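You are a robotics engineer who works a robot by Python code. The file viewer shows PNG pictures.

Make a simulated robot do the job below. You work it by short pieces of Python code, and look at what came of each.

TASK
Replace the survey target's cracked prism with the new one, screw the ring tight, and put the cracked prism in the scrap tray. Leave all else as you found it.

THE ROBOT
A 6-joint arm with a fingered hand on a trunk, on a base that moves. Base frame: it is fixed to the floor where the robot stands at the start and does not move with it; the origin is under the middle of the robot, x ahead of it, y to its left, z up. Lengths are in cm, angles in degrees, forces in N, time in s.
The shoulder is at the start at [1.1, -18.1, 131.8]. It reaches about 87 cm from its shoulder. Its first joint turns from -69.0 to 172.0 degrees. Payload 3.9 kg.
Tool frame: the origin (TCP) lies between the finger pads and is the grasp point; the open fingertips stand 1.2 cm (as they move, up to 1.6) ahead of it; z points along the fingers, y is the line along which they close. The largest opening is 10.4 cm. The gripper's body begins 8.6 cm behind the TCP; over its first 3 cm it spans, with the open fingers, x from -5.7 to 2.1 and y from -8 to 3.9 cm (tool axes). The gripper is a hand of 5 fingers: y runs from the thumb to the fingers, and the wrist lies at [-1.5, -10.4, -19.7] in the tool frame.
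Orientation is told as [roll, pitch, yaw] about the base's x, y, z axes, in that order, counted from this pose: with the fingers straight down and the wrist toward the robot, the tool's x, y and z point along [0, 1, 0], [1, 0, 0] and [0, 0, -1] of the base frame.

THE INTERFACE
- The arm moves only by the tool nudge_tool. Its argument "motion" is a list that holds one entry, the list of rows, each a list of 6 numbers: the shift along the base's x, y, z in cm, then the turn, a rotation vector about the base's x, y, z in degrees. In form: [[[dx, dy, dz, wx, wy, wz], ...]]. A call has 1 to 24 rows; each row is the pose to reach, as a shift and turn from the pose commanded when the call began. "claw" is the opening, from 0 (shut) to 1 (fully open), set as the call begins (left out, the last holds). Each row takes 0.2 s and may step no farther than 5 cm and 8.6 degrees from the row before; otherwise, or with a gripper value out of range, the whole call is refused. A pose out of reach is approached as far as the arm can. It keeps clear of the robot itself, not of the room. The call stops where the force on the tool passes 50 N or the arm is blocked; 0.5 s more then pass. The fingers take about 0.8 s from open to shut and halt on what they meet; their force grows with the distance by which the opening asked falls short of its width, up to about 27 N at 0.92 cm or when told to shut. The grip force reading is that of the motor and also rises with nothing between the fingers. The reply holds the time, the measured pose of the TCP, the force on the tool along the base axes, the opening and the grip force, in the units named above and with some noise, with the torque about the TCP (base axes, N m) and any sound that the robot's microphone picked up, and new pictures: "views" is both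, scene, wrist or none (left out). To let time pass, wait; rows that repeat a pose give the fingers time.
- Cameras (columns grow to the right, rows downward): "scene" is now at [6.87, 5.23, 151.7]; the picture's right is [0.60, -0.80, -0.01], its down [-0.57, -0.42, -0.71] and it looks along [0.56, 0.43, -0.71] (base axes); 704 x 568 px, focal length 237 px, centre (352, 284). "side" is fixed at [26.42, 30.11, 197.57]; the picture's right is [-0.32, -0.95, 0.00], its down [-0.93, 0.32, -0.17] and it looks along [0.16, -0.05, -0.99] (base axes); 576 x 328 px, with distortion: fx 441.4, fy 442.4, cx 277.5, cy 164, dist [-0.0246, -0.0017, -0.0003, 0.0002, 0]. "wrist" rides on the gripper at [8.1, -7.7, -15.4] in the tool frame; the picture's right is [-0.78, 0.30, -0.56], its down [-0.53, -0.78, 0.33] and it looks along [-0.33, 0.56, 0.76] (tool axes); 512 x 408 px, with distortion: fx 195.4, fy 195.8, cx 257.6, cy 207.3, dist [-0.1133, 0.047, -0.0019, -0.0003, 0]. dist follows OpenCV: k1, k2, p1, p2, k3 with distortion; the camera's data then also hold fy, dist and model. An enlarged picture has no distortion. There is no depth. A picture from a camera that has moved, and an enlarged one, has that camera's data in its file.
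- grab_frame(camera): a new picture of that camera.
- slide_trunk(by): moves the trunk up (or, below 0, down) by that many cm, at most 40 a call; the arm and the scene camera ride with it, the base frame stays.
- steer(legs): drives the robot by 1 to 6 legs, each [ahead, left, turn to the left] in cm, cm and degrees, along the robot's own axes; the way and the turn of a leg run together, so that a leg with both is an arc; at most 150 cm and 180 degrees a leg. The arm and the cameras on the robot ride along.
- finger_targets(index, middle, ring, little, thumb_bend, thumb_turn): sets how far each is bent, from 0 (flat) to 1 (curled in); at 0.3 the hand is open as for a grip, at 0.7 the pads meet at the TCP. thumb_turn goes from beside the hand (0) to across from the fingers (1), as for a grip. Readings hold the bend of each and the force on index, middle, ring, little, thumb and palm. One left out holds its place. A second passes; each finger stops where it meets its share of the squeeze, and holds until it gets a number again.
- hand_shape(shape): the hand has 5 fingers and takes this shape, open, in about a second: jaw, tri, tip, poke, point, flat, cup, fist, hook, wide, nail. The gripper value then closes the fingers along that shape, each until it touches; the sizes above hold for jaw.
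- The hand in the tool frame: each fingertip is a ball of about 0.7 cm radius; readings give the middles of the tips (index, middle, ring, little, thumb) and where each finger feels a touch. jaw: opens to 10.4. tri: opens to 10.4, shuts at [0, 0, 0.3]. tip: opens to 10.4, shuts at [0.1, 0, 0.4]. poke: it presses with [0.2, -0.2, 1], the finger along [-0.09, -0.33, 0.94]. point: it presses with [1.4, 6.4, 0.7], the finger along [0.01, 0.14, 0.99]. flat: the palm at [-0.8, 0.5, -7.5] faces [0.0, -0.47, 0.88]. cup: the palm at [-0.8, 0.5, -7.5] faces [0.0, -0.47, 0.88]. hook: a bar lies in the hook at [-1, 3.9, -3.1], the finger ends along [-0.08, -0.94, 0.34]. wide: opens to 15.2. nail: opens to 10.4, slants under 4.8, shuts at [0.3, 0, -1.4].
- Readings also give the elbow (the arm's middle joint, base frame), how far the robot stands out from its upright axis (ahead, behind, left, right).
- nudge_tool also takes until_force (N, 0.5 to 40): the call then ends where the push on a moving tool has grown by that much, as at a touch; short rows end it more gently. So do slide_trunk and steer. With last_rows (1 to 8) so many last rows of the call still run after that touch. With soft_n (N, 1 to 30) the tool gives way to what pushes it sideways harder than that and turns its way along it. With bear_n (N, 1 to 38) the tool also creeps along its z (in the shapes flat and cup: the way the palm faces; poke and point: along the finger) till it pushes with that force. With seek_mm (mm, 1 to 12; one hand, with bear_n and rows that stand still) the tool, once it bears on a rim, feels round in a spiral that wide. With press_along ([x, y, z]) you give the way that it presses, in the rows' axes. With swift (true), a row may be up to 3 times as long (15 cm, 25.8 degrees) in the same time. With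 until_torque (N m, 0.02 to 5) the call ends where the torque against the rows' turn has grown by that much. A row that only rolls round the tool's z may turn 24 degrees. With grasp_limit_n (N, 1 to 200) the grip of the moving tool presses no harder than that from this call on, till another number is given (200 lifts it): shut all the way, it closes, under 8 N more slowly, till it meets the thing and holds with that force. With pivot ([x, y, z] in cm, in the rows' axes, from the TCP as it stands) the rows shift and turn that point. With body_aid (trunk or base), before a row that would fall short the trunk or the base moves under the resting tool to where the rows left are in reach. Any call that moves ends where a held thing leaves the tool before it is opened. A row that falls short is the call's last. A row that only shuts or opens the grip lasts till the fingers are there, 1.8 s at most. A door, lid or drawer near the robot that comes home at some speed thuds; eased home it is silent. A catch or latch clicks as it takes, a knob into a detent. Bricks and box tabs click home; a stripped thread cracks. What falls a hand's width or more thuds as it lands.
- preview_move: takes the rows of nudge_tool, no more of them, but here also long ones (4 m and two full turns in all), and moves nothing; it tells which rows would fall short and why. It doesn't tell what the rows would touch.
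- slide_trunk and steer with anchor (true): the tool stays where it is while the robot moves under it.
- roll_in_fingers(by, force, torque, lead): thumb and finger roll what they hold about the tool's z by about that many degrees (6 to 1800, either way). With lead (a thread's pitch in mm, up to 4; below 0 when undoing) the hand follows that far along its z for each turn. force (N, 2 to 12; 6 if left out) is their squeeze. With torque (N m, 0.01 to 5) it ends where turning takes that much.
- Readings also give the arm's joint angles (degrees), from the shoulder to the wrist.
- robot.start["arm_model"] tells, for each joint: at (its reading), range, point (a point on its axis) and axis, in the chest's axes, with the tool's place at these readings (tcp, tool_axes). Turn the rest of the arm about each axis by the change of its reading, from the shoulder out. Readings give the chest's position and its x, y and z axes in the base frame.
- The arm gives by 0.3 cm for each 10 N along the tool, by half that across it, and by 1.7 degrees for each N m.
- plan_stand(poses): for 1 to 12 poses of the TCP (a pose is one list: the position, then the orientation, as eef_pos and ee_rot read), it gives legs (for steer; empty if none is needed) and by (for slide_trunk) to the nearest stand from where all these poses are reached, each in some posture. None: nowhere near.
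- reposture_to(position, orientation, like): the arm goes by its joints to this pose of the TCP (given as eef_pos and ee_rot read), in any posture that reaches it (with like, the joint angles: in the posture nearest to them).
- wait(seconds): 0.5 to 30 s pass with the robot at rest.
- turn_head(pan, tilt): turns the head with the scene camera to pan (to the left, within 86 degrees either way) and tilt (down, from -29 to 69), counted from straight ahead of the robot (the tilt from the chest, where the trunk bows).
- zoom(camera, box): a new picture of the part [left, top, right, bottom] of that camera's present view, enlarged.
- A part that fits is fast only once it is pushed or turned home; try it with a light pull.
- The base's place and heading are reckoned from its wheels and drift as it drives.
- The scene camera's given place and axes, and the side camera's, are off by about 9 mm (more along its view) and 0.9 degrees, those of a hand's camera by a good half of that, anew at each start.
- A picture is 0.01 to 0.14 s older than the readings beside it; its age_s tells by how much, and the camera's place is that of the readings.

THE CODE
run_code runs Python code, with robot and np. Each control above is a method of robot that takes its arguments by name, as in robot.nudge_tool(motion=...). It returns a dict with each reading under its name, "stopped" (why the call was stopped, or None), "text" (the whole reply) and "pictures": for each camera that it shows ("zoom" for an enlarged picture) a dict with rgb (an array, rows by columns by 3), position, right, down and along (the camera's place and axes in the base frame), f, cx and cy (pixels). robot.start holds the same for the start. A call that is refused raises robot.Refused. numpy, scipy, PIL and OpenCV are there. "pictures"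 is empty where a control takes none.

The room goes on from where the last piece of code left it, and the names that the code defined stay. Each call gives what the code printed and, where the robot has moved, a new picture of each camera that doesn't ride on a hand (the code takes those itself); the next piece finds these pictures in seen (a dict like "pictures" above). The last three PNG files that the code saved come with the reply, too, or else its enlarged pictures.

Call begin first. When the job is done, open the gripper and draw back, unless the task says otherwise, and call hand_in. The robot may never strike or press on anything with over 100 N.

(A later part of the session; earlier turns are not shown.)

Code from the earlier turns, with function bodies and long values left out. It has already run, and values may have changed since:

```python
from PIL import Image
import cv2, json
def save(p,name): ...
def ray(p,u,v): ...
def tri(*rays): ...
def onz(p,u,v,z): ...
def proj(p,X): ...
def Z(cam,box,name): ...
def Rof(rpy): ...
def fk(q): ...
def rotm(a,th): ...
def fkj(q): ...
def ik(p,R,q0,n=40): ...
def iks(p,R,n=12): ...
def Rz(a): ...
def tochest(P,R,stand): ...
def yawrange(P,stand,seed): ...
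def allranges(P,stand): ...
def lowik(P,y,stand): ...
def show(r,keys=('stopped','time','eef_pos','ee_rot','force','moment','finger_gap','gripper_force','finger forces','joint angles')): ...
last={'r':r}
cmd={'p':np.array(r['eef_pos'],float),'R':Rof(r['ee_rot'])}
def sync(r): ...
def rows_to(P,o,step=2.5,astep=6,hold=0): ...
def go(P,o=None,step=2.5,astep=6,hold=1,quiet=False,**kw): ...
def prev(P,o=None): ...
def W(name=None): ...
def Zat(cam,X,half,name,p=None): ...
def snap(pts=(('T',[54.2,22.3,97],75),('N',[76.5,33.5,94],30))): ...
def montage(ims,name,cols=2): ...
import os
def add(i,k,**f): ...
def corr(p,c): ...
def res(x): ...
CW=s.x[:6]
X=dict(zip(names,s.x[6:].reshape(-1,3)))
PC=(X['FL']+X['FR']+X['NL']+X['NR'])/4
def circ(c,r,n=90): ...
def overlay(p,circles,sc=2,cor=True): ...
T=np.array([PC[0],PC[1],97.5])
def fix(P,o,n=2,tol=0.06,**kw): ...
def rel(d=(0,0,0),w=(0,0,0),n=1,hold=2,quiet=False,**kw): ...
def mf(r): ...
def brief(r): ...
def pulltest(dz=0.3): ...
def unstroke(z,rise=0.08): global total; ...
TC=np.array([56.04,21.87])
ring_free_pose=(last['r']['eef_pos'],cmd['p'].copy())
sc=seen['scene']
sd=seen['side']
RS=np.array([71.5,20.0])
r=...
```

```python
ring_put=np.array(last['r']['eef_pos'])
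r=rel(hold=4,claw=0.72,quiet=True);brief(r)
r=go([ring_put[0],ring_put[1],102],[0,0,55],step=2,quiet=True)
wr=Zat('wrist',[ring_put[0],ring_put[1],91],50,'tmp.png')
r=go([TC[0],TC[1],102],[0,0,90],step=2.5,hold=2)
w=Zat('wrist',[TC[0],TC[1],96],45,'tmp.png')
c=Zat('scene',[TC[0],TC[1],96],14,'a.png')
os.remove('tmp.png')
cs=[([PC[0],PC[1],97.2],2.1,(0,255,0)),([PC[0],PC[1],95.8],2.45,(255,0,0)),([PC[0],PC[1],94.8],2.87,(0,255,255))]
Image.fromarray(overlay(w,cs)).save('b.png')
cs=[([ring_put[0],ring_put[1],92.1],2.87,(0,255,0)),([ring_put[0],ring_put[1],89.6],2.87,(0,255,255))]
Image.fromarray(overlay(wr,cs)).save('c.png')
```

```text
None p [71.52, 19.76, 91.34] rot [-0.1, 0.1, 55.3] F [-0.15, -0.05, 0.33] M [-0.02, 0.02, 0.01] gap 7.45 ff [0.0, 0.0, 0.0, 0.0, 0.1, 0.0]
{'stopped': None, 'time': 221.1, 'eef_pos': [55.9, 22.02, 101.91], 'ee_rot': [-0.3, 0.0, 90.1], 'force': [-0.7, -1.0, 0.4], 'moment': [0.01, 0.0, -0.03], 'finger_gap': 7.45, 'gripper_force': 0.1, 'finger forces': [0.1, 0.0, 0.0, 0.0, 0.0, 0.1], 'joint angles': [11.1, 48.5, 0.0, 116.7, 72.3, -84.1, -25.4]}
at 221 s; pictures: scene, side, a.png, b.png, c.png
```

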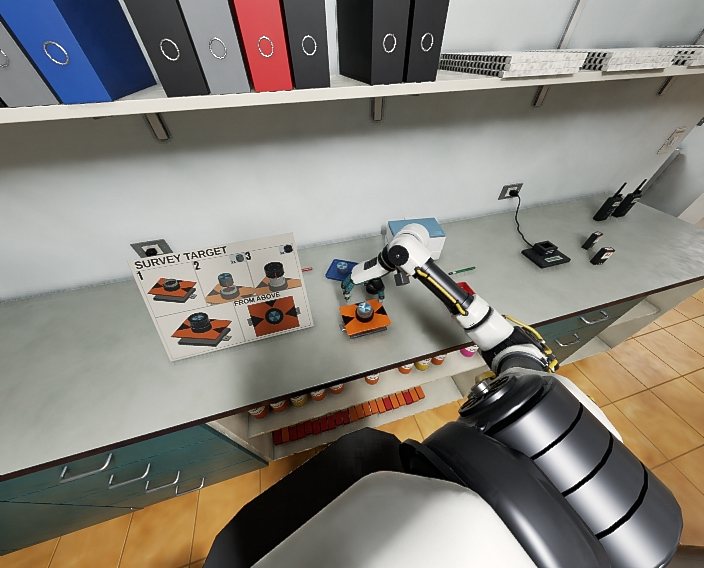

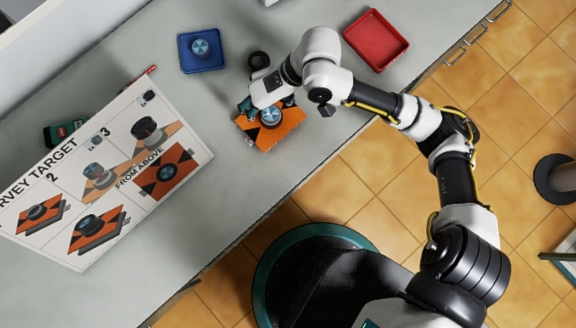

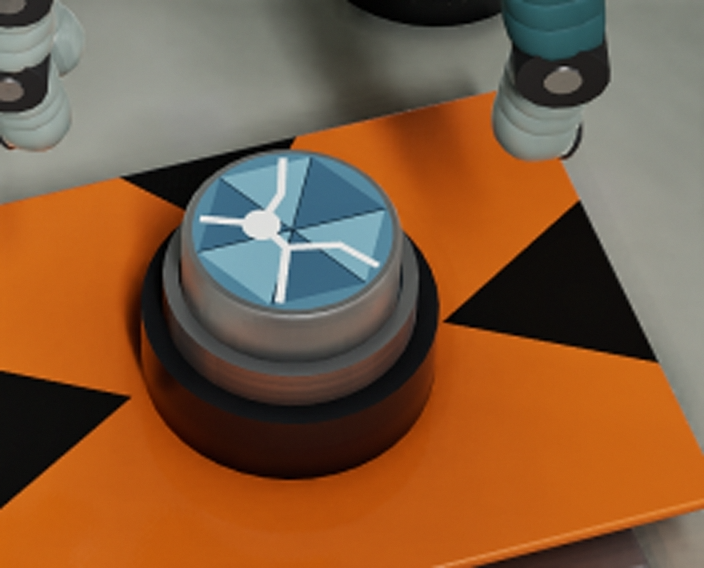

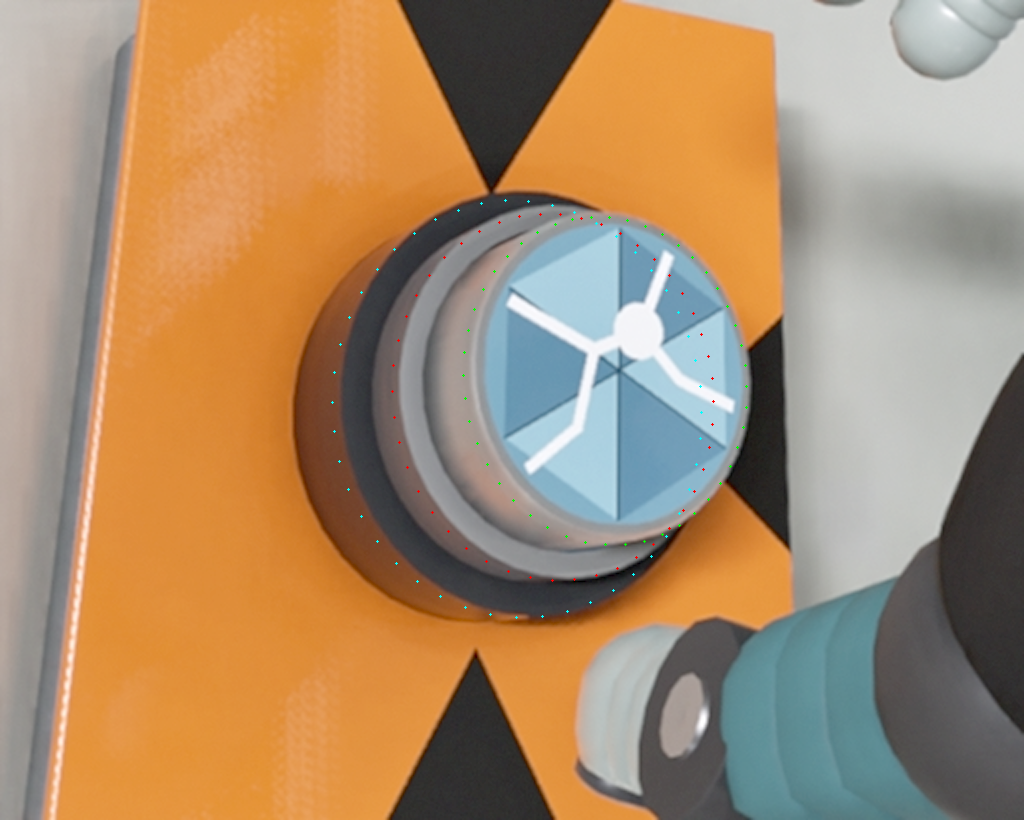

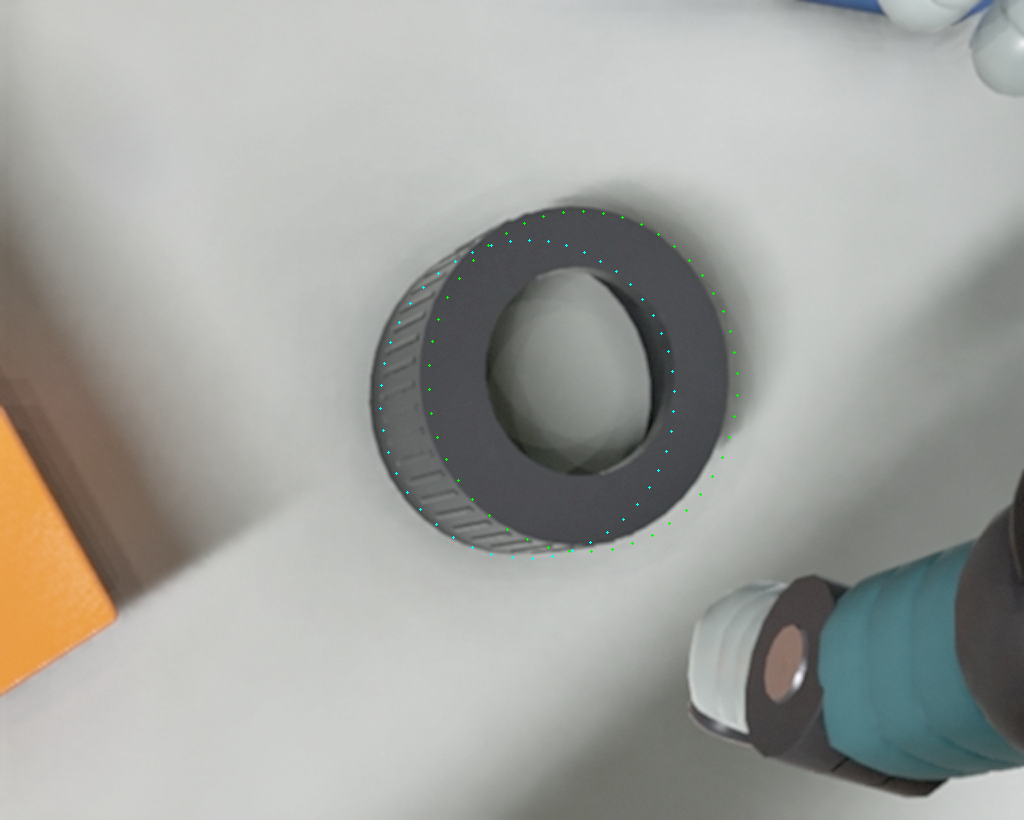

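```python
r=rel(hold=3,claw=0.6,quiet=True)
r=go([TC[0],TC[1],97.15],[0,0,90],step=1,hold=2,until_force=3)
r=rel(hold=5,claw=0,grasp_limit_n=8,quiet=True);print(r['text'])
refc=Zat('scene',[TC[0],TC[1],96],14,'a.png')
refw=Z('wrist',[170,170,330,298],'b.png')
old_grip=last['r']
```

```text
{'stopped': None, 'time': 225.0, 'eef_pos': [55.96, 22.06, 96.97], 'ee_rot': [-0.3, 0.0, 90.1], 'force': [-0.6, -0.3, -0.7], 'moment': [-0.03, 0.0, 0.01], 'finger_gap': 6.15, 'gripper_force': 0.1, 'finger forces': [0.0, 0.0, 0.0, 0.0, 0.0, 0.1], 'joint angles': [7.8, 43.4, 0.0, 113.1, 67.4, -82.0, -30.9]}
time: 227.6
eef_pos: [55.83, 22.11, 97.25]
ee_rot: [-0.4, 0.0, 90.1]
force: [0.4, 1.3, 4.5]
mean force: [-0.2, 0.29, 1.66]
moment: [0.0, -0.02, -0.01]
finger_gap: 3.89
gripper_force: 4.9
shape: tri
bend: [0.57, 0.57, 0.99, 1.0, 0.52, 1.0]
finger forces: [1.8, 2.1, 0.0, 0.0, 4.2, 0.0]
fingertips: [[0.84, 2.4, 0.35], [-0.92, 2.42, 0.22], [-2.42, -0.69, -6.09], [-3.6, -0.63, -6.75], [-0.03, -2.8, 0.17]]
touch: [[0.8, 2.04, 0.78], [-0.84, 2.16, 0.74], -, -, [0.0, -2.63, 0.67]]
joint angles: [8.0, 43.5, 0.0, 113.2, 67.5, -82.1, -30.7]
elbow: [34.03, -8.09, 108.58]
joints allow a turn about the tool's z of: [150.0, -40.0]
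trunk travel left (down, up): [-42.1, 3.6]
robot x, y, heading: [2.55, 19.35, 39.1]
stands out: [49.5, 29.7, 28.4, 48.8]
chest position: [0.68, 16.65, 131.74]
chest axes: [[0.7723, 0.6352, -0.0043], [-0.6352, 0.7724, 0.003], [0.0052, 0.0004, 1.0]]
head pan, tilt: [-30.0, 44.9]
at 228 s; pictures: scene, side, a.png, b.png
```

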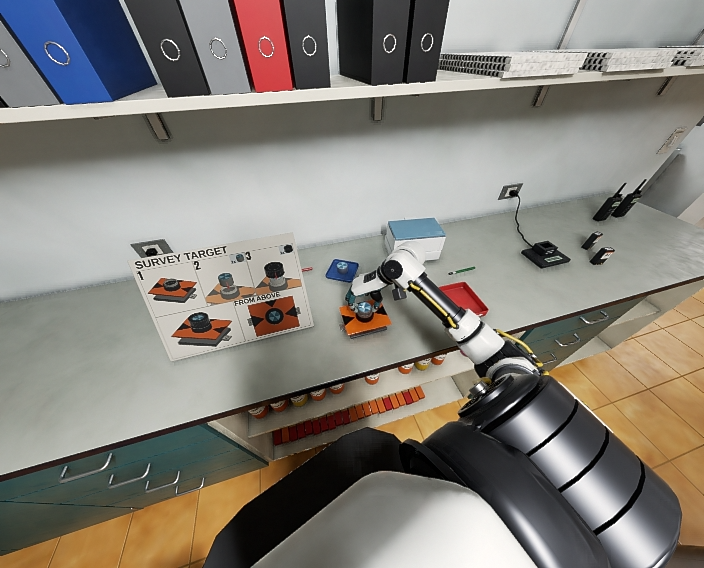

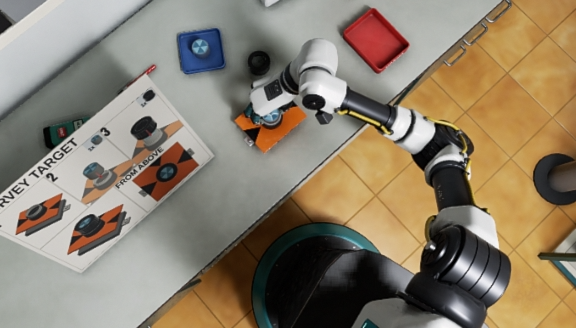

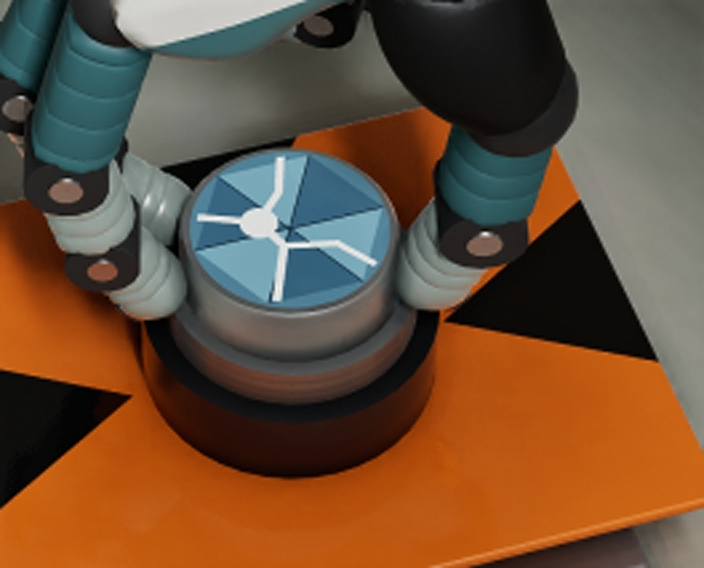

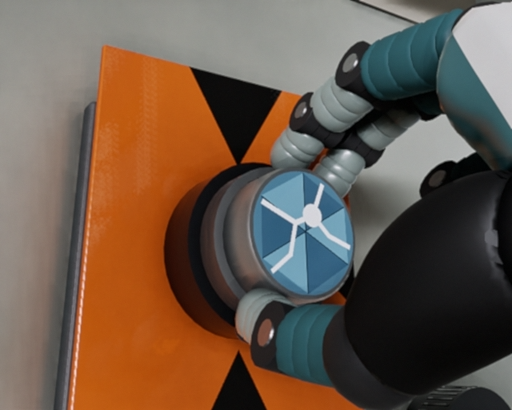

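```python
r=rel(hold=2,claw=0.52,quiet=True);brief(r)
r=rel([0,-0.15,0.25],hold=2,quiet=True);brief(r)
r=rel(hold=6,claw=0,grasp_limit_n=9,quiet=True);print(r['text'])
refc=Zat('scene',[TC[0],TC[1],96],14,'a.png')
refw=Z('wrist',[170,170,330,298],'b.png')
old_grip=last['r']
```

```text
None p [56.04, 22.18, 97.29] rot [-0.3, 0.0, 90.1] F [-0.03, -0.09, 1.0] M [-0.02, 0.02, 0.01] gap 5.42 ff [0.1, 0.0, 0.0, 0.0, 0.0, 0.0]
None p [56.01, 21.82, 97.35] rot [-0.3, 0.0, 90.1] F [-0.15, 0.12, 0.31] M [0.01, 0.01, -0.05] gap 5.42 ff [0.0, 0.1, 0.0, 0.0, 0.0, 0.0]
time: 233.3
eef_pos: [55.97, 21.96, 97.35]
ee_rot: [-0.4, -0.1, 90.1]
force: [0.5, 1.6, 2.7]
mean force: [0.09, 1.01, 1.45]
moment: [0.03, -0.04, -0.04]
finger_gap: 3.5
gripper_force: 9.0
shape: tri
bend: [0.57, 0.56, 1.0, 1.0, 0.56, 1.0]
finger forces: [5.3, 5.8, 0.0, 0.1, 8.8, 0.0]
fingertips: [[0.91, 2.38, 0.39], [-0.89, 2.48, 0.42], [-2.52, -0.48, -6.46], [-3.69, -0.6, -6.98], [0.05, -2.76, 0.32]]
touch: [[0.78, 1.88, 0.39], [-0.6, 2.19, 0.82], -, -, [-0.04, -2.28, 0.48]]
joint angles: [7.8, 44.3, 0.0, 113.3, 68.1, -81.7, -30.6]
elbow: [34.4, -8.52, 108.71]
joints allow a turn about the tool's z of: [140.0, -40.0]
trunk travel left (down, up): [-42.1, 3.6]
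robot x, y, heading: [2.55, 19.35, 39.1]
stands out: [49.5, 29.7, 28.4, 49.1]
chest position: [0.63, 16.69, 131.77]
chest axes: [[0.7723, 0.6352, -0.0047], [-0.6352, 0.7723, 0.003], [0.0055, 0.0007, 1.0]]
head pan, tilt: [-30.0, 44.9]
at 233 s; pictures: scene, side, a.png, b.png
```

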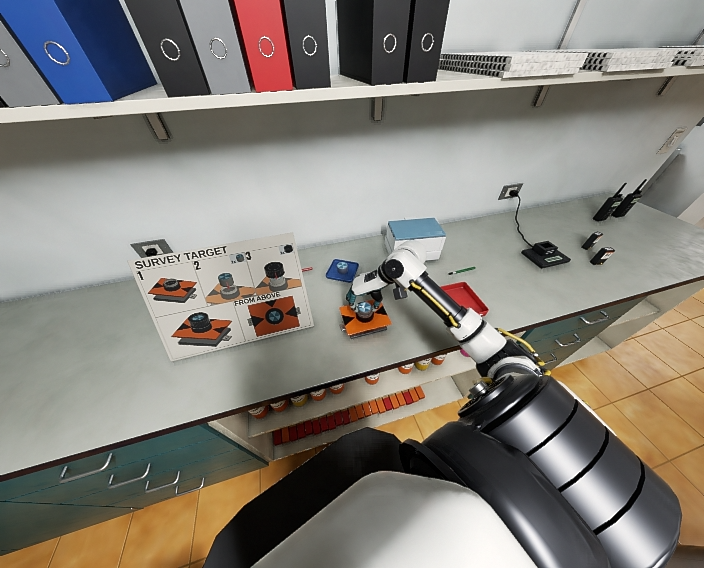

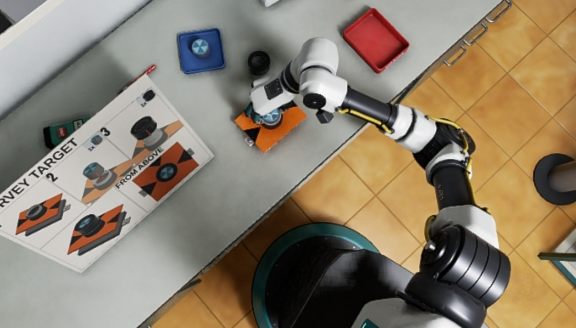

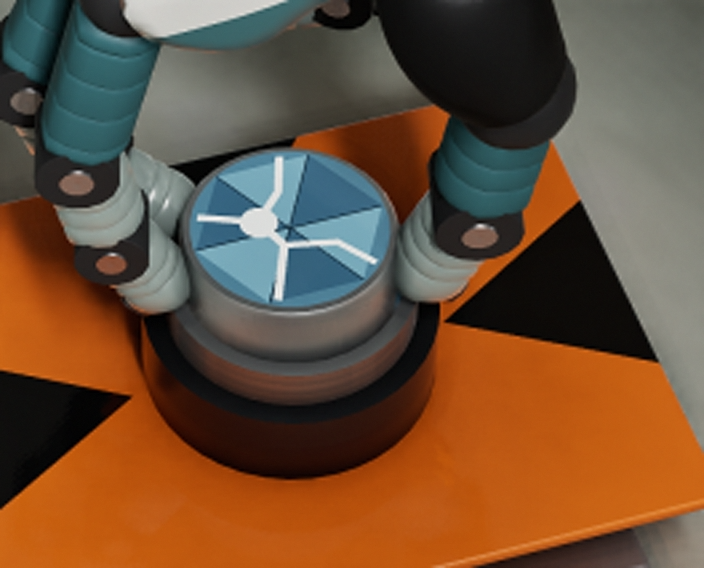

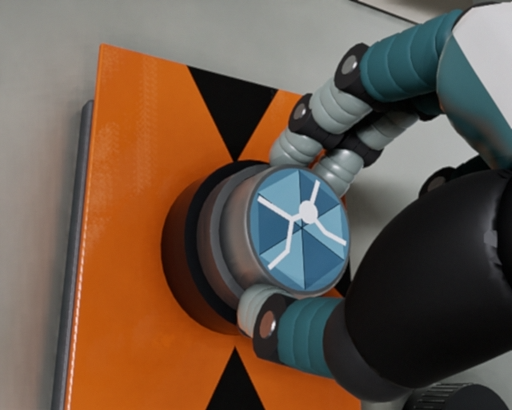

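```python
ims=[]
for k in range(5):
    r=rel([0,0,0.5],n=2,hold=2,until_force=5,quiet=True);brief(r)
    if k in(0,2,4): ims.append(Zat('scene',[TC[0],TC[1],97],16,'a.png')['rgb'])
    if r['stopped'] or r['finger_gap']<3:break
print(r['text'])
ims.append(Z('wrist',[170,170,330,298],'a.png')['rgb'])
montage(ims,'a.png')
```

```text
None p [55.93, 21.95, 97.68] rot [-0.4, 0.0, 90.1] F [-0.09, 0.27, -0.91] M [-0.01, 0.0, 0.0] gap 3.43 ff [4.4, 4.3, 0.0, 0.0, 8.5, 0.0]
None p [55.91, 21.87, 98.42] rot [-0.4, 0.0, 90.1] F [0.34, 0.27, -1.09] M [0.0, -0.03, 0.01] gap 3.43 ff [4.4, 4.3, 0.0, 0.0, 8.8, 0.0]
None p [55.83, 22.04, 98.93] rot [-0.4, 0.0, 90.1] F [0.0, -0.5, -1.22] M [0.0, -0.02, 0.01] gap 3.42 ff [5.0, 4.2, 0.1, 0.0, 9.1, 0.1]
None p [55.92, 21.97, 99.45] rot [-0.4, 0.0, 90.1] F [-0.08, 0.23, -1.11] M [0.0, 0.02, 0.02] gap 3.42 ff [5.0, 4.2, 0.0, 0.1, 9.1, 0.1]
None p [55.87, 21.87, 99.84] rot [-0.4, 0.0, 90.1] F [-0.17, 0.12, -0.86] M [0.02, 0.01, 0.03] gap 3.42 ff [5.0, 4.2, 0.1, 0.0, 9.1, 0.0]
time: 238.4
eef_pos: [55.87, 21.87, 99.84]
ee_rot: [-0.4, 0.0, 90.1]
force: [0.4, 0.1, -1.2]
mean force: [-0.17, 0.12, -0.86]
moment: [0.02, 0.01, 0.03]
finger_gap: 3.42
gripper_force: 8.6
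shape: tri
bend: [0.57, 0.57, 1.0, 1.0, 0.56, 1.0]
finger forces: [5.0, 4.2, 0.1, 0.0, 9.1, 0.0]
fingertips: [[0.91, 2.38, 0.39], [-0.87, 2.51, 0.4], [-2.52, -0.41, -6.6], [-3.69, -0.6, -6.98], [0.1, -2.7, 0.29]]
touch: [[0.75, 1.88, 0.4], [-0.69, 1.84, 0.41], -, -, [0.07, -2.1, 0.31]]
joint angles: [9.2, 47.3, 0.0, 115.6, 70.8, -82.6, -27.4]
elbow: [35.31, -9.35, 110.19]
joints allow a turn about the tool's z of: [140.0, -40.0]
trunk travel left (down, up): [-42.1, 3.6]
robot x, y, heading: [2.55, 19.35, 39.1]
stands out: [49.4, 29.7, 28.4, 50.6]
chest position: [0.68, 16.64, 131.77]
chest axes: [[0.7723, 0.6352, -0.0048], [-0.6352, 0.7724, 0.0035], [0.0059, 0.0003, 1.0]]
head pan, tilt: [-30.0, 44.9]
at 238 s; pictures: scene, side, a.png
```

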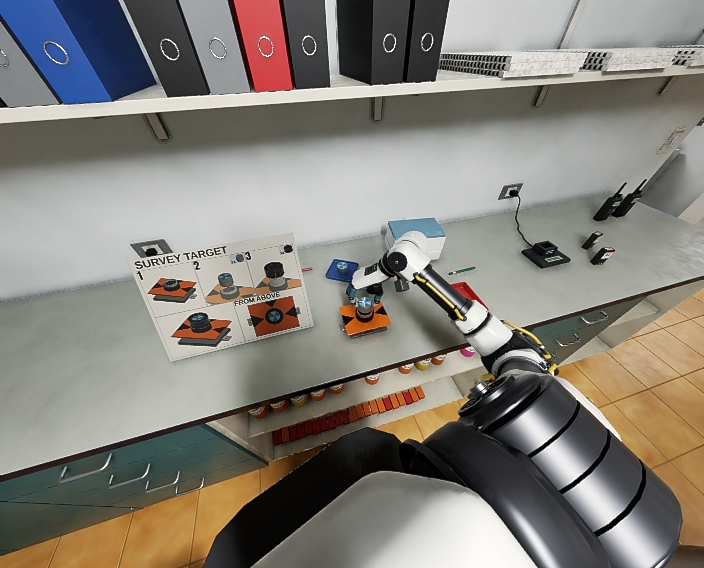

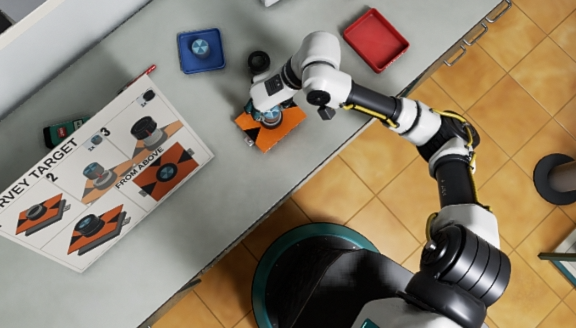

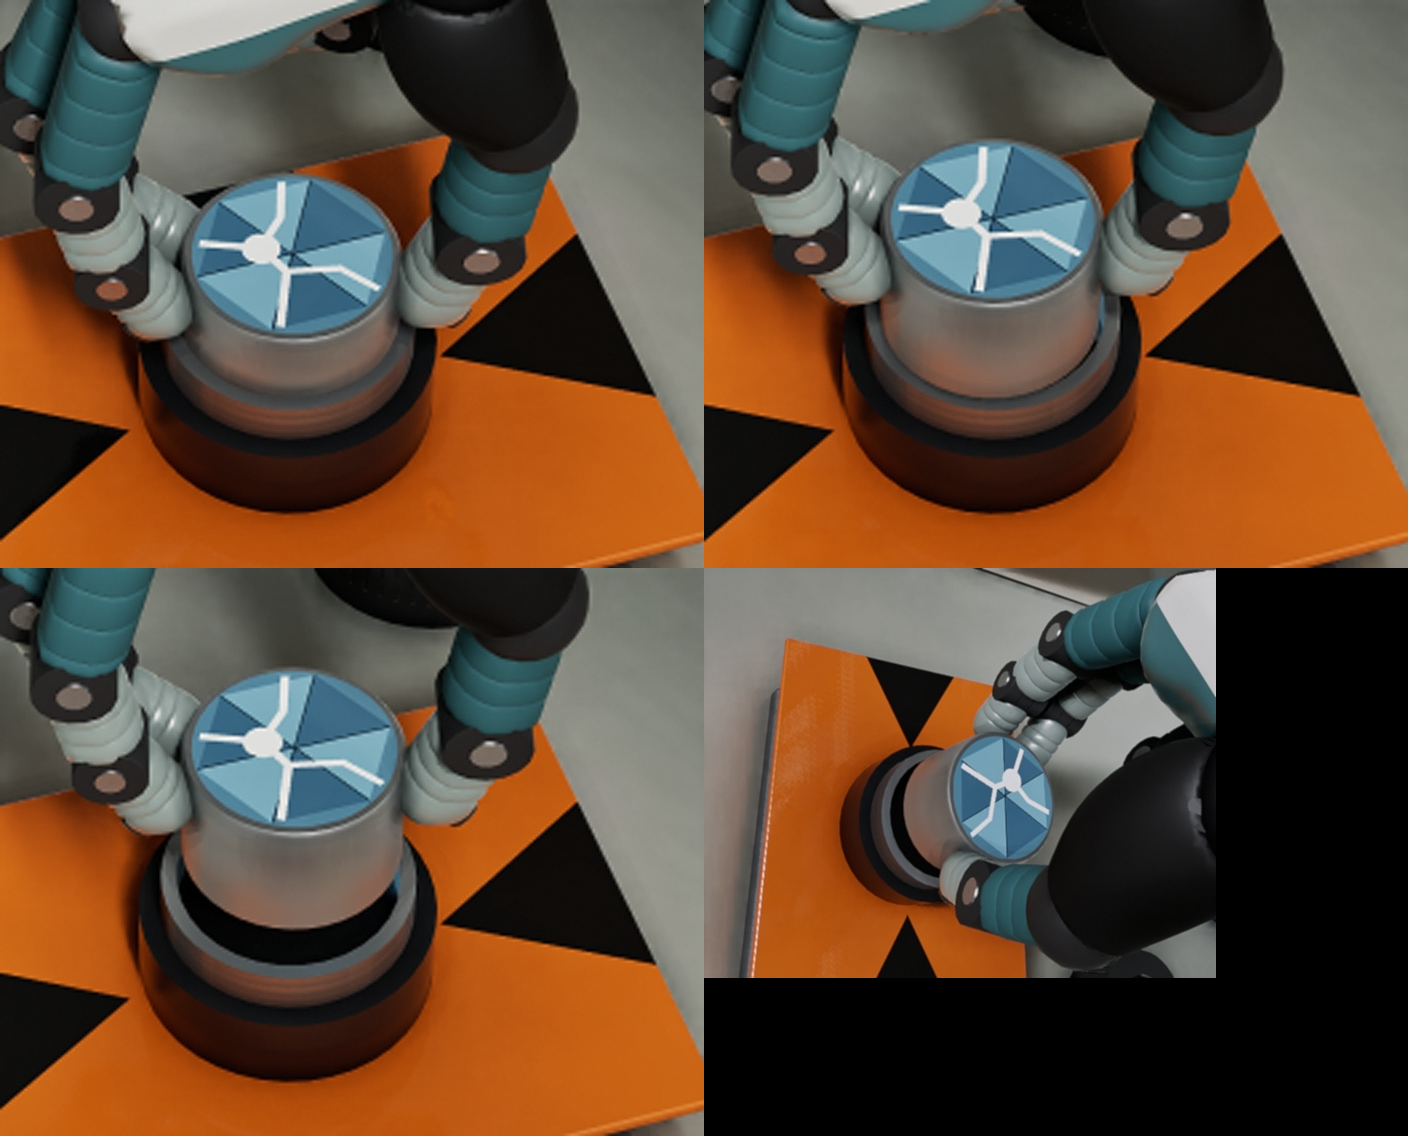

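```python
ref_hover=ims[2];ref_hover_w=ims[3]
r=rel([0,0,1.7],n=2,hold=1,quiet=True)
r=go([62,16,101.5],[0,0,50],step=2,astep=5,quiet=True)
OS=np.array([69.5,10.0])
prev([OS[0],OS[1],101],[0,0,35])
r=go([OS[0],OS[1],101],[0,0,35],step=2,astep=5)
r=go([OS[0],OS[1],93.6],[0,0,35],step=2,until_force=4)
for k in range(8):
    if r['stopped']:break
    r=rel([0,0,-0.3],n=2,hold=2,until_force=2.5,quiet=True);brief(r)
    if mf(r)[2]>0.3:break
w=Z('wrist',[170,170,330,298],'b.png')
```

```text
every row is in reach
fingertips at the last pose, as now bent (base frame): [[70.9, 12.2, 100.5], [71.9, 10.7, 100.5], [70.5, 7.8, 107.5], [71.0, 6.7, 107.9], [67.2, 8.6, 100.6]]
{'stopped': None, 'time': 242.8, 'eef_pos': [69.5, 10.28, 100.94], 'ee_rot': [0.0, 0.0, 35.3], 'force': [-0.5, -0.4, -1.4], 'moment': [-0.02, -0.01, 0.0], 'finger_gap': 3.57, 'gripper_force': 8.7, 'finger forces': [4.5, 3.4, 0.1, 0.1, 8.4, 0.0], 'joint angles': [1.4, 63.0, 0.0, 104.7, 52.1, -62.4, 19.4]}
{'stopped': None, 'time': 246.1, 'eef_pos': [69.36, 9.98, 93.42], 'ee_rot': [0.0, 0.0, 35.3], 'force': [0.4, 1.6, -0.6], 'moment': [0.02, -0.02, -0.03], 'finger_gap': 3.51, 'gripper_force': 9.0, 'finger forces': [4.9, 3.3, 0.1, 0.0, 8.4, 0.0], 'joint angles': [1.3, 51.7, 0.0, 97.7, 44.7, -59.3, 11.8]}
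None p [69.45, 9.97, 93.04] rot [0.0, 0.0, 35.3] F [0.1, -0.06, -0.83] M [-0.01, 0.0, 0.01] gap 3.5 ff [4.9, 3.4, 0.1, 0.1, 8.4, 0.1]
None p [69.45, 10.06, 92.71] rot [0.0, 0.0, 35.3] F [0.04, 0.02, -1.24] M [0.0, 0.0, 0.02] gap 3.46 ff [5.1, 3.6, 0.1, 0.0, 8.3, 0.0]
{'stopped': "stopped in row 4: the force on the tool changed by as much as was asked; the commanded pose now lies on the row's line, as far along as the tool got", 'time': 249.5, 'eef_pos': [69.41, 10.07, 92.62], 'ee_rot': [0.0, 0.0, 35.3], 'force': [0.4, -1.0, 0.4], 'moment': [-0.01, 0.01, 0.01], 'finger_gap': 3.39, 'gripper_force': 9.3, 'finger forces': [5.2, 3.9, 0.0, 0.0, 8.7, 0.0], 'joint angles': [1.5, 50.6, 0.0, 96.7, 44.1, -58.9, 10.8]}
stopped in row 4: the force on the tool changed by as much as was asked; the commanded pose now lies on the row's line, as far along as the tool got p [69.41, 10.07, 92.62] rot [0.0, 0.0, 35.3] F [-0.45, -0.13, 1.12] M [-0.01, 0.01, 0.01] gap 3.39 ff [5.2, 3.9, 0.0, 0.0, 8.7, 0.0]
at 250 s; pictures: scene, side, b.png
```

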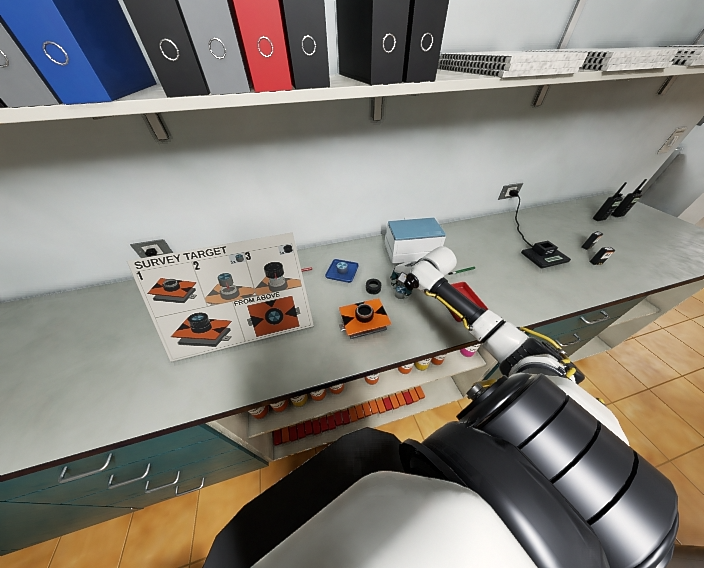

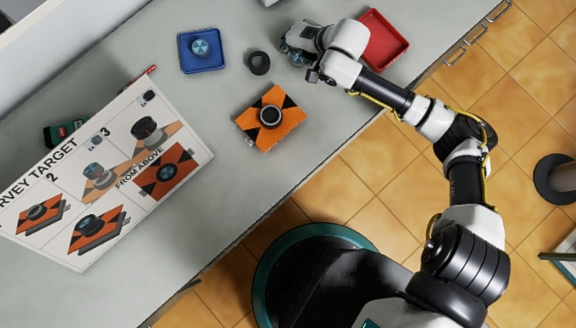

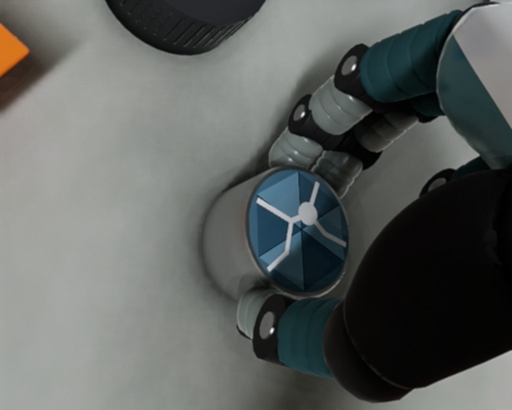

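```python
old_put=np.array(last['r']['eef_pos'])
r=rel(hold=4,claw=0.62,quiet=True);brief(r)
r=go([old_put[0],old_put[1],101],[0,0,35],step=2,quiet=True)
r=go([66,21,102],[0,0,50],step=2.5,hold=2,quiet=True)
wh=Zat('wrist',[TC[0],TC[1],95.5],45,'a.png')
N=X['N']
prev([N[0],N[1],99],[0,0,50])
r=go([N[0],N[1],99],[0,0,50],step=2.5,hold=3)
prev([N[0],N[1],93],[0,0,50])
wn=Zat('wrist',N,40,'b.png')
print(onz(corr(wn,CW),0,0,90))
Image.fromarray(overlay(wn,[(N,2.1,(0,255,0))])).save('b.png')
```

```text
None p [69.46, 10.18, 92.56] rot [0.0, 0.0, 35.3] F [0.18, -0.01, 0.15] M [0.02, 0.0, -0.01] gap 6.56 ff [0.0, 0.1, 0.0, 0.1, 0.0, 0.0]
every row is in reach
fingertips at the last pose, as now bent (base frame): [[81.2, 36.5, 98.6], [82.5, 35.4, 98.6], [80.9, 30.8, 104.5], [81.6, 30.0, 105.2], [76.8, 29.8, 98.7]]
{'stopped': None, 'time': 257.8, 'eef_pos': [79.33, 32.66, 99.0], 'ee_rot': [0.1, -0.4, 49.9], 'force': [-0.2, -0.1, -0.4], 'moment': [-0.01, 0.01, 0.02], 'finger_gap': 6.57, 'gripper_force': 0.0, 'finger forces': [0.1, 0.0, 0.0, 0.0, 0.0, 0.1], 'joint angles': [57.8, 17.3, 0.0, 42.8, 24.5, -67.0, -24.9]}
every row is in reach
fingertips at the last pose, as now bent (base frame): [[81.2, 36.5, 92.6], [82.5, 35.4, 92.6], [80.9, 30.8, 98.5], [81.6, 30.0, 99.2], [76.8, 29.8, 92.7]]
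[74.55 39.45 90.  ]
at 258 s; pictures: scene, side, a.png, b.png
```

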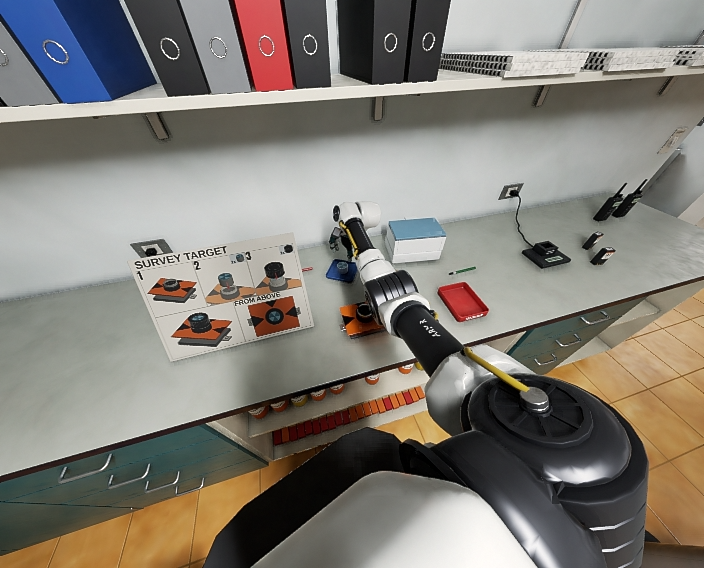

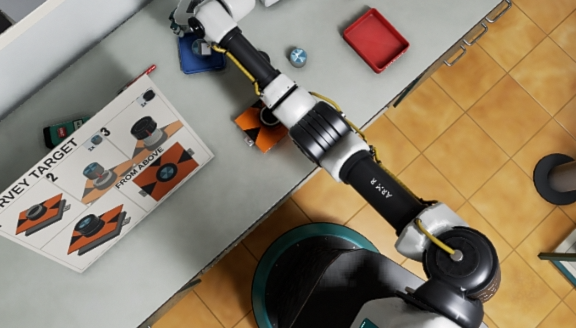

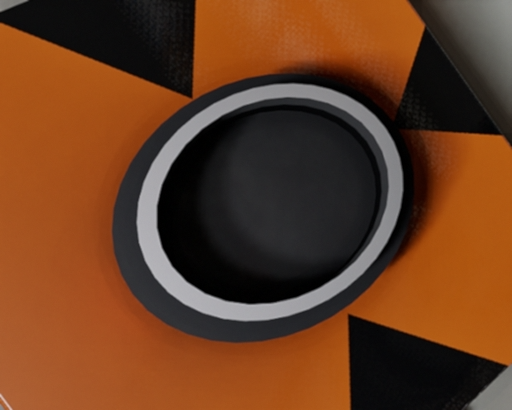

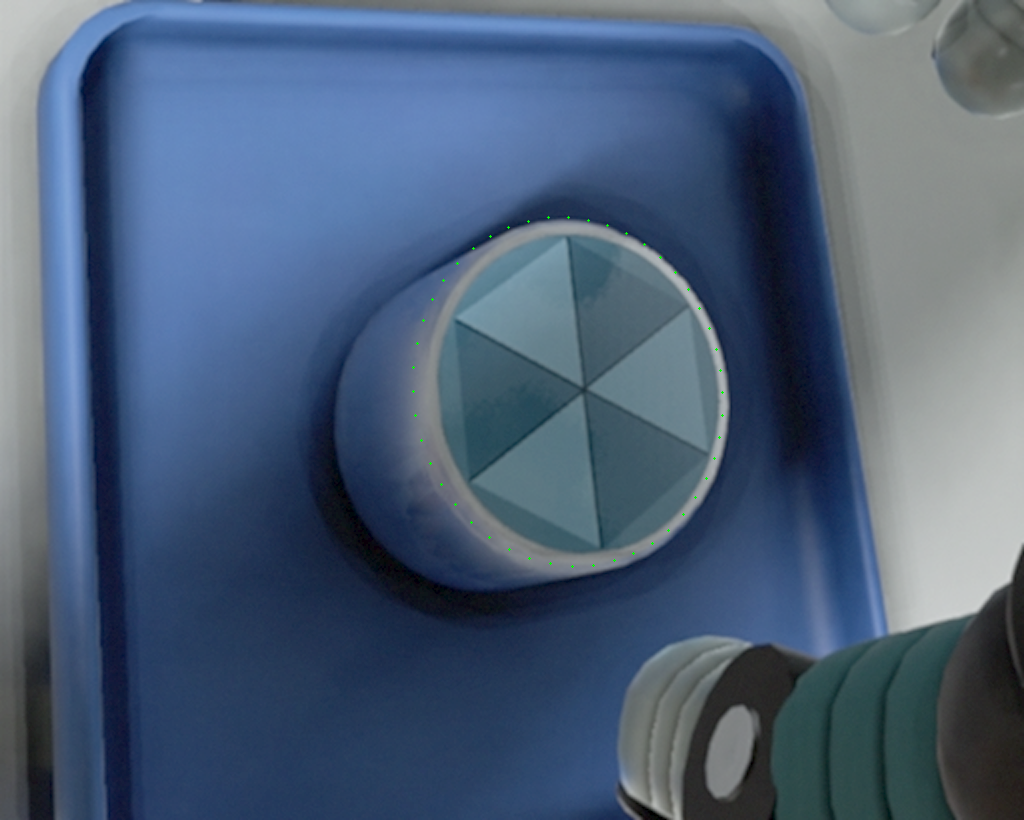

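```python
r=go([N[0]+0.1,N[1]+0.2,93.0],[0,0,50],step=1.5,hold=3,until_force=3)
w=Z('wrist',[170,170,330,298],'tmp.png');os.remove('tmp.png')
montage([cv2.resize(w['rgb'],None,fx=1.5,fy=1.5),cv2.resize(refw['rgb'],None,fx=1.5,fy=1.5)],'a.png')
print(r['elbow'])
```

```text
{'stopped': None, 'time': 261.0, 'eef_pos': [79.55, 33.06, 93.0], 'ee_rot': [0.2, -0.3, 50.0], 'force': [0.5, -0.7, 0.3], 'moment': [0.02, 0.03, 0.0], 'finger_gap': 6.57, 'gripper_force': 0.1, 'finger forces': [0.0, 0.0, 0.0, 0.0, 0.0, 0.0], 'joint angles': [64.3, 16.0, 0.0, 20.1, 26.3, -52.1, -32.9]}
[43.82, 17.32, 120.72]
at 261 s; pictures: scene, side, a.png
```

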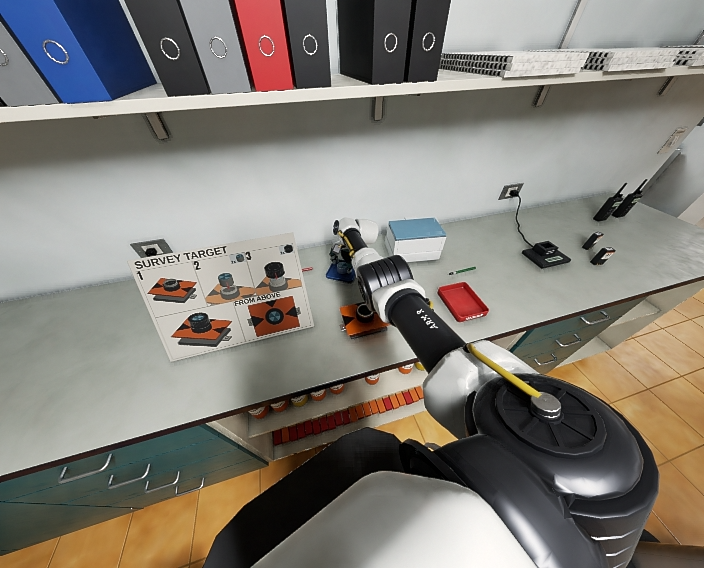

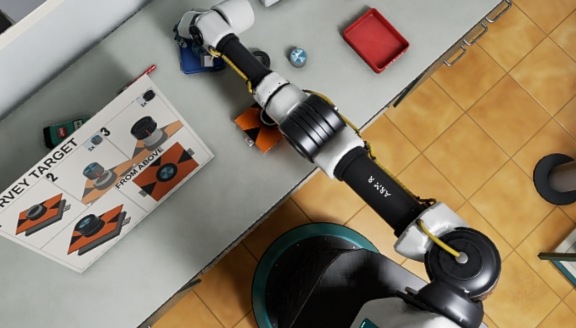

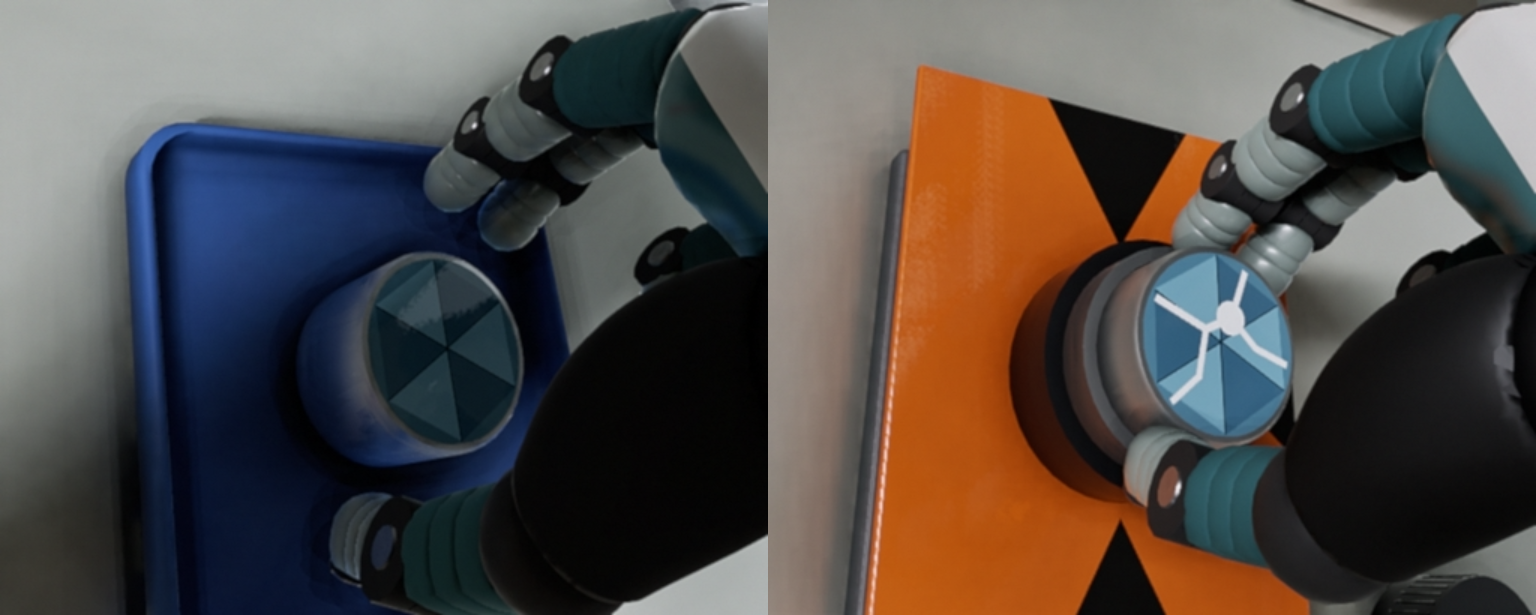

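```python
r=rel(hold=2,claw=0.52,quiet=True)
r=rel(hold=7,claw=0,grasp_limit_n=9,quiet=True);brief(r);print(r['fingertips'],r.get('touch'))
r=rel([0,0,0.8],n=2,hold=2,quiet=True);brief(r)
w=Z('wrist',[170,170,330,298],'tmp.png');os.remove('tmp.png')
if r['finger_gap']>3:
    r=rel([0,0,3],n=4,hold=2,quiet=True);brief(r)
w=Z('wrist',[170,170,330,298],'tmp.png');os.remove('tmp.png')
montage([cv2.resize(w['rgb'],None,fx=1.5,fy=1.5),cv2.resize(ref_hover_w,None,fx=1.5,fy=1.5)],'a.png')
```

```text
None p [79.58, 33.06, 92.95] rot [0.1, -0.4, 49.9] F [0.08, -0.1, 0.19] M [0.0, 0.01, 0.03] gap 3.32 ff [4.3, 5.0, 0.0, 0.0, 9.0, 0.0]
[[0.83, 2.42, 0.35], [-0.75, 2.26, 0.39], [-2.42, -0.47, -6.6], [-3.7, -0.51, -7.06], [0.04, -2.64, 0.32]] [[0.72, 1.93, 0.49], [-0.64, 1.91, 0.39], None, None, [0.14, -2.17, 0.36]]
None p [79.53, 33.15, 93.74] rot [0.1, -0.4, 49.9] F [-0.25, -0.28, -1.04] M [0.01, 0.0, 0.03] gap 3.31 ff [4.3, 5.0, 0.0, 0.0, 8.7, 0.2]
None p [79.46, 33.04, 96.86] rot [0.2, -0.3, 49.8] F [-0.05, -0.04, -0.62] M [0.06, 0.04, 0.0] gap 3.31 ff [4.3, 5.0, 0.0, 0.1, 8.8, 0.0]
at 268 s; pictures: scene, side, a.png
```

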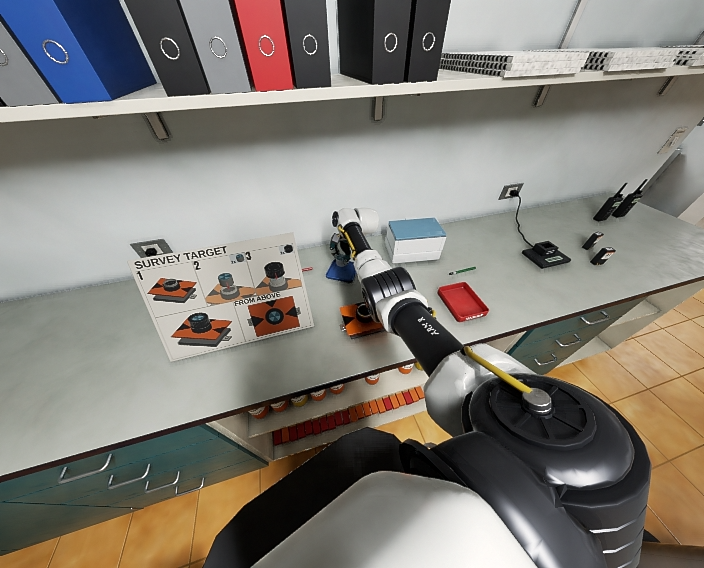

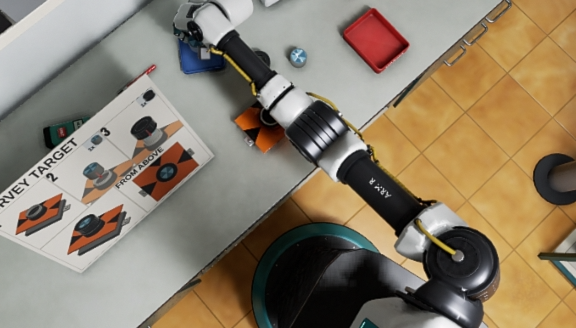

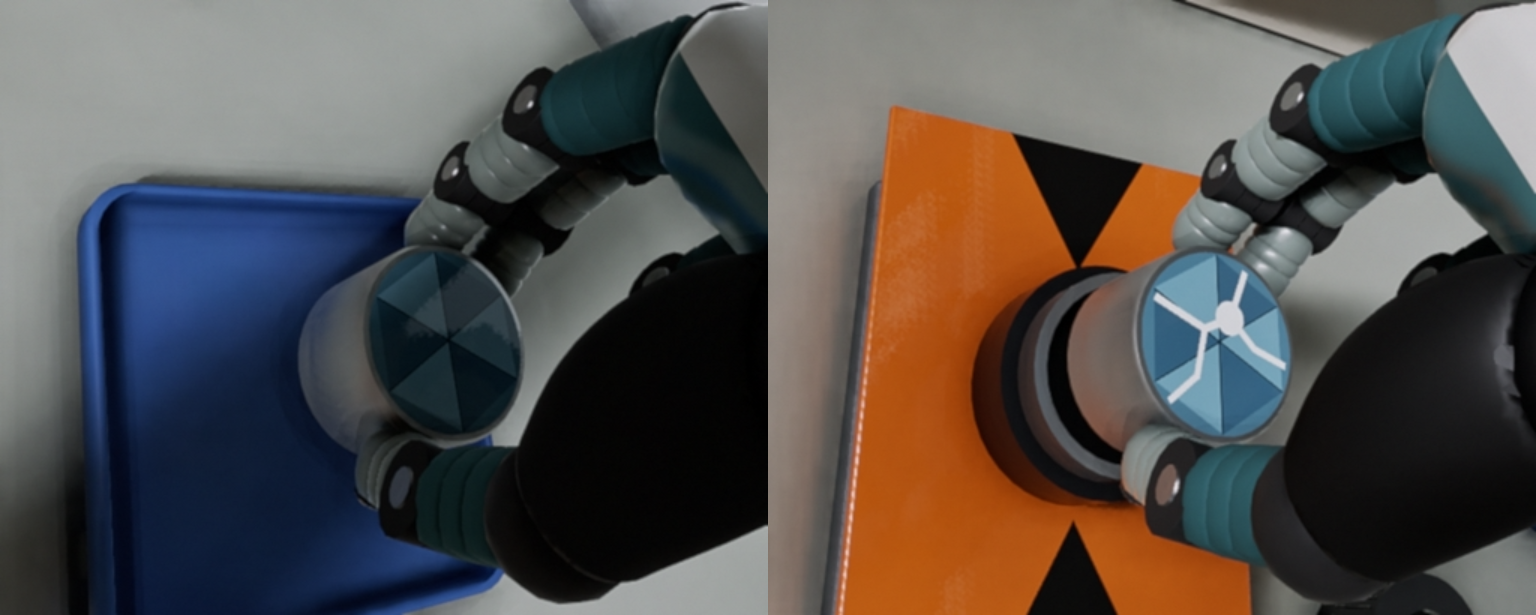

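```python
r=rel([0,0,4.5],n=3,hold=0,quiet=True)
r=go([62,24,101.8],[0,0,75],step=2,astep=4,quiet=True)
r=go([55.92,21.92,101.5],[0,0,90],step=1.5,astep=4,quiet=True)
r=go([55.92,21.92,99.85],[0,0,90],step=0.6,hold=3,until_force=3)
c=Zat('scene',[TC[0],TC[1],97],16,'a.png')
w=Z('wrist',[170,170,330,298],'b.png')
montage([c['rgb'],ref_hover],'a.png')
montage([cv2.resize(w['rgb'],None,fx=1.5,fy=1.5),cv2.resize(ref_hover_w,None,fx=1.5,fy=1.5)],'b.png')
```

```text
{'stopped': None, 'time': 276.0, 'eef_pos': [55.67, 21.93, 99.98], 'ee_rot': [0.1, -0.1, 89.9], 'force': [0.8, 0.4, -1.5], 'moment': [0.0, 0.03, 0.04], 'finger_gap': 3.34, 'gripper_force': 9.3, 'finger forces': [4.6, 5.0, 0.0, 0.0, 8.6, 0.1], 'joint angles': [9.0, 47.4, 0.0, 115.7, 71.2, -82.4, -27.0]}
at 276 s; pictures: scene, side, a.png, b.png
```

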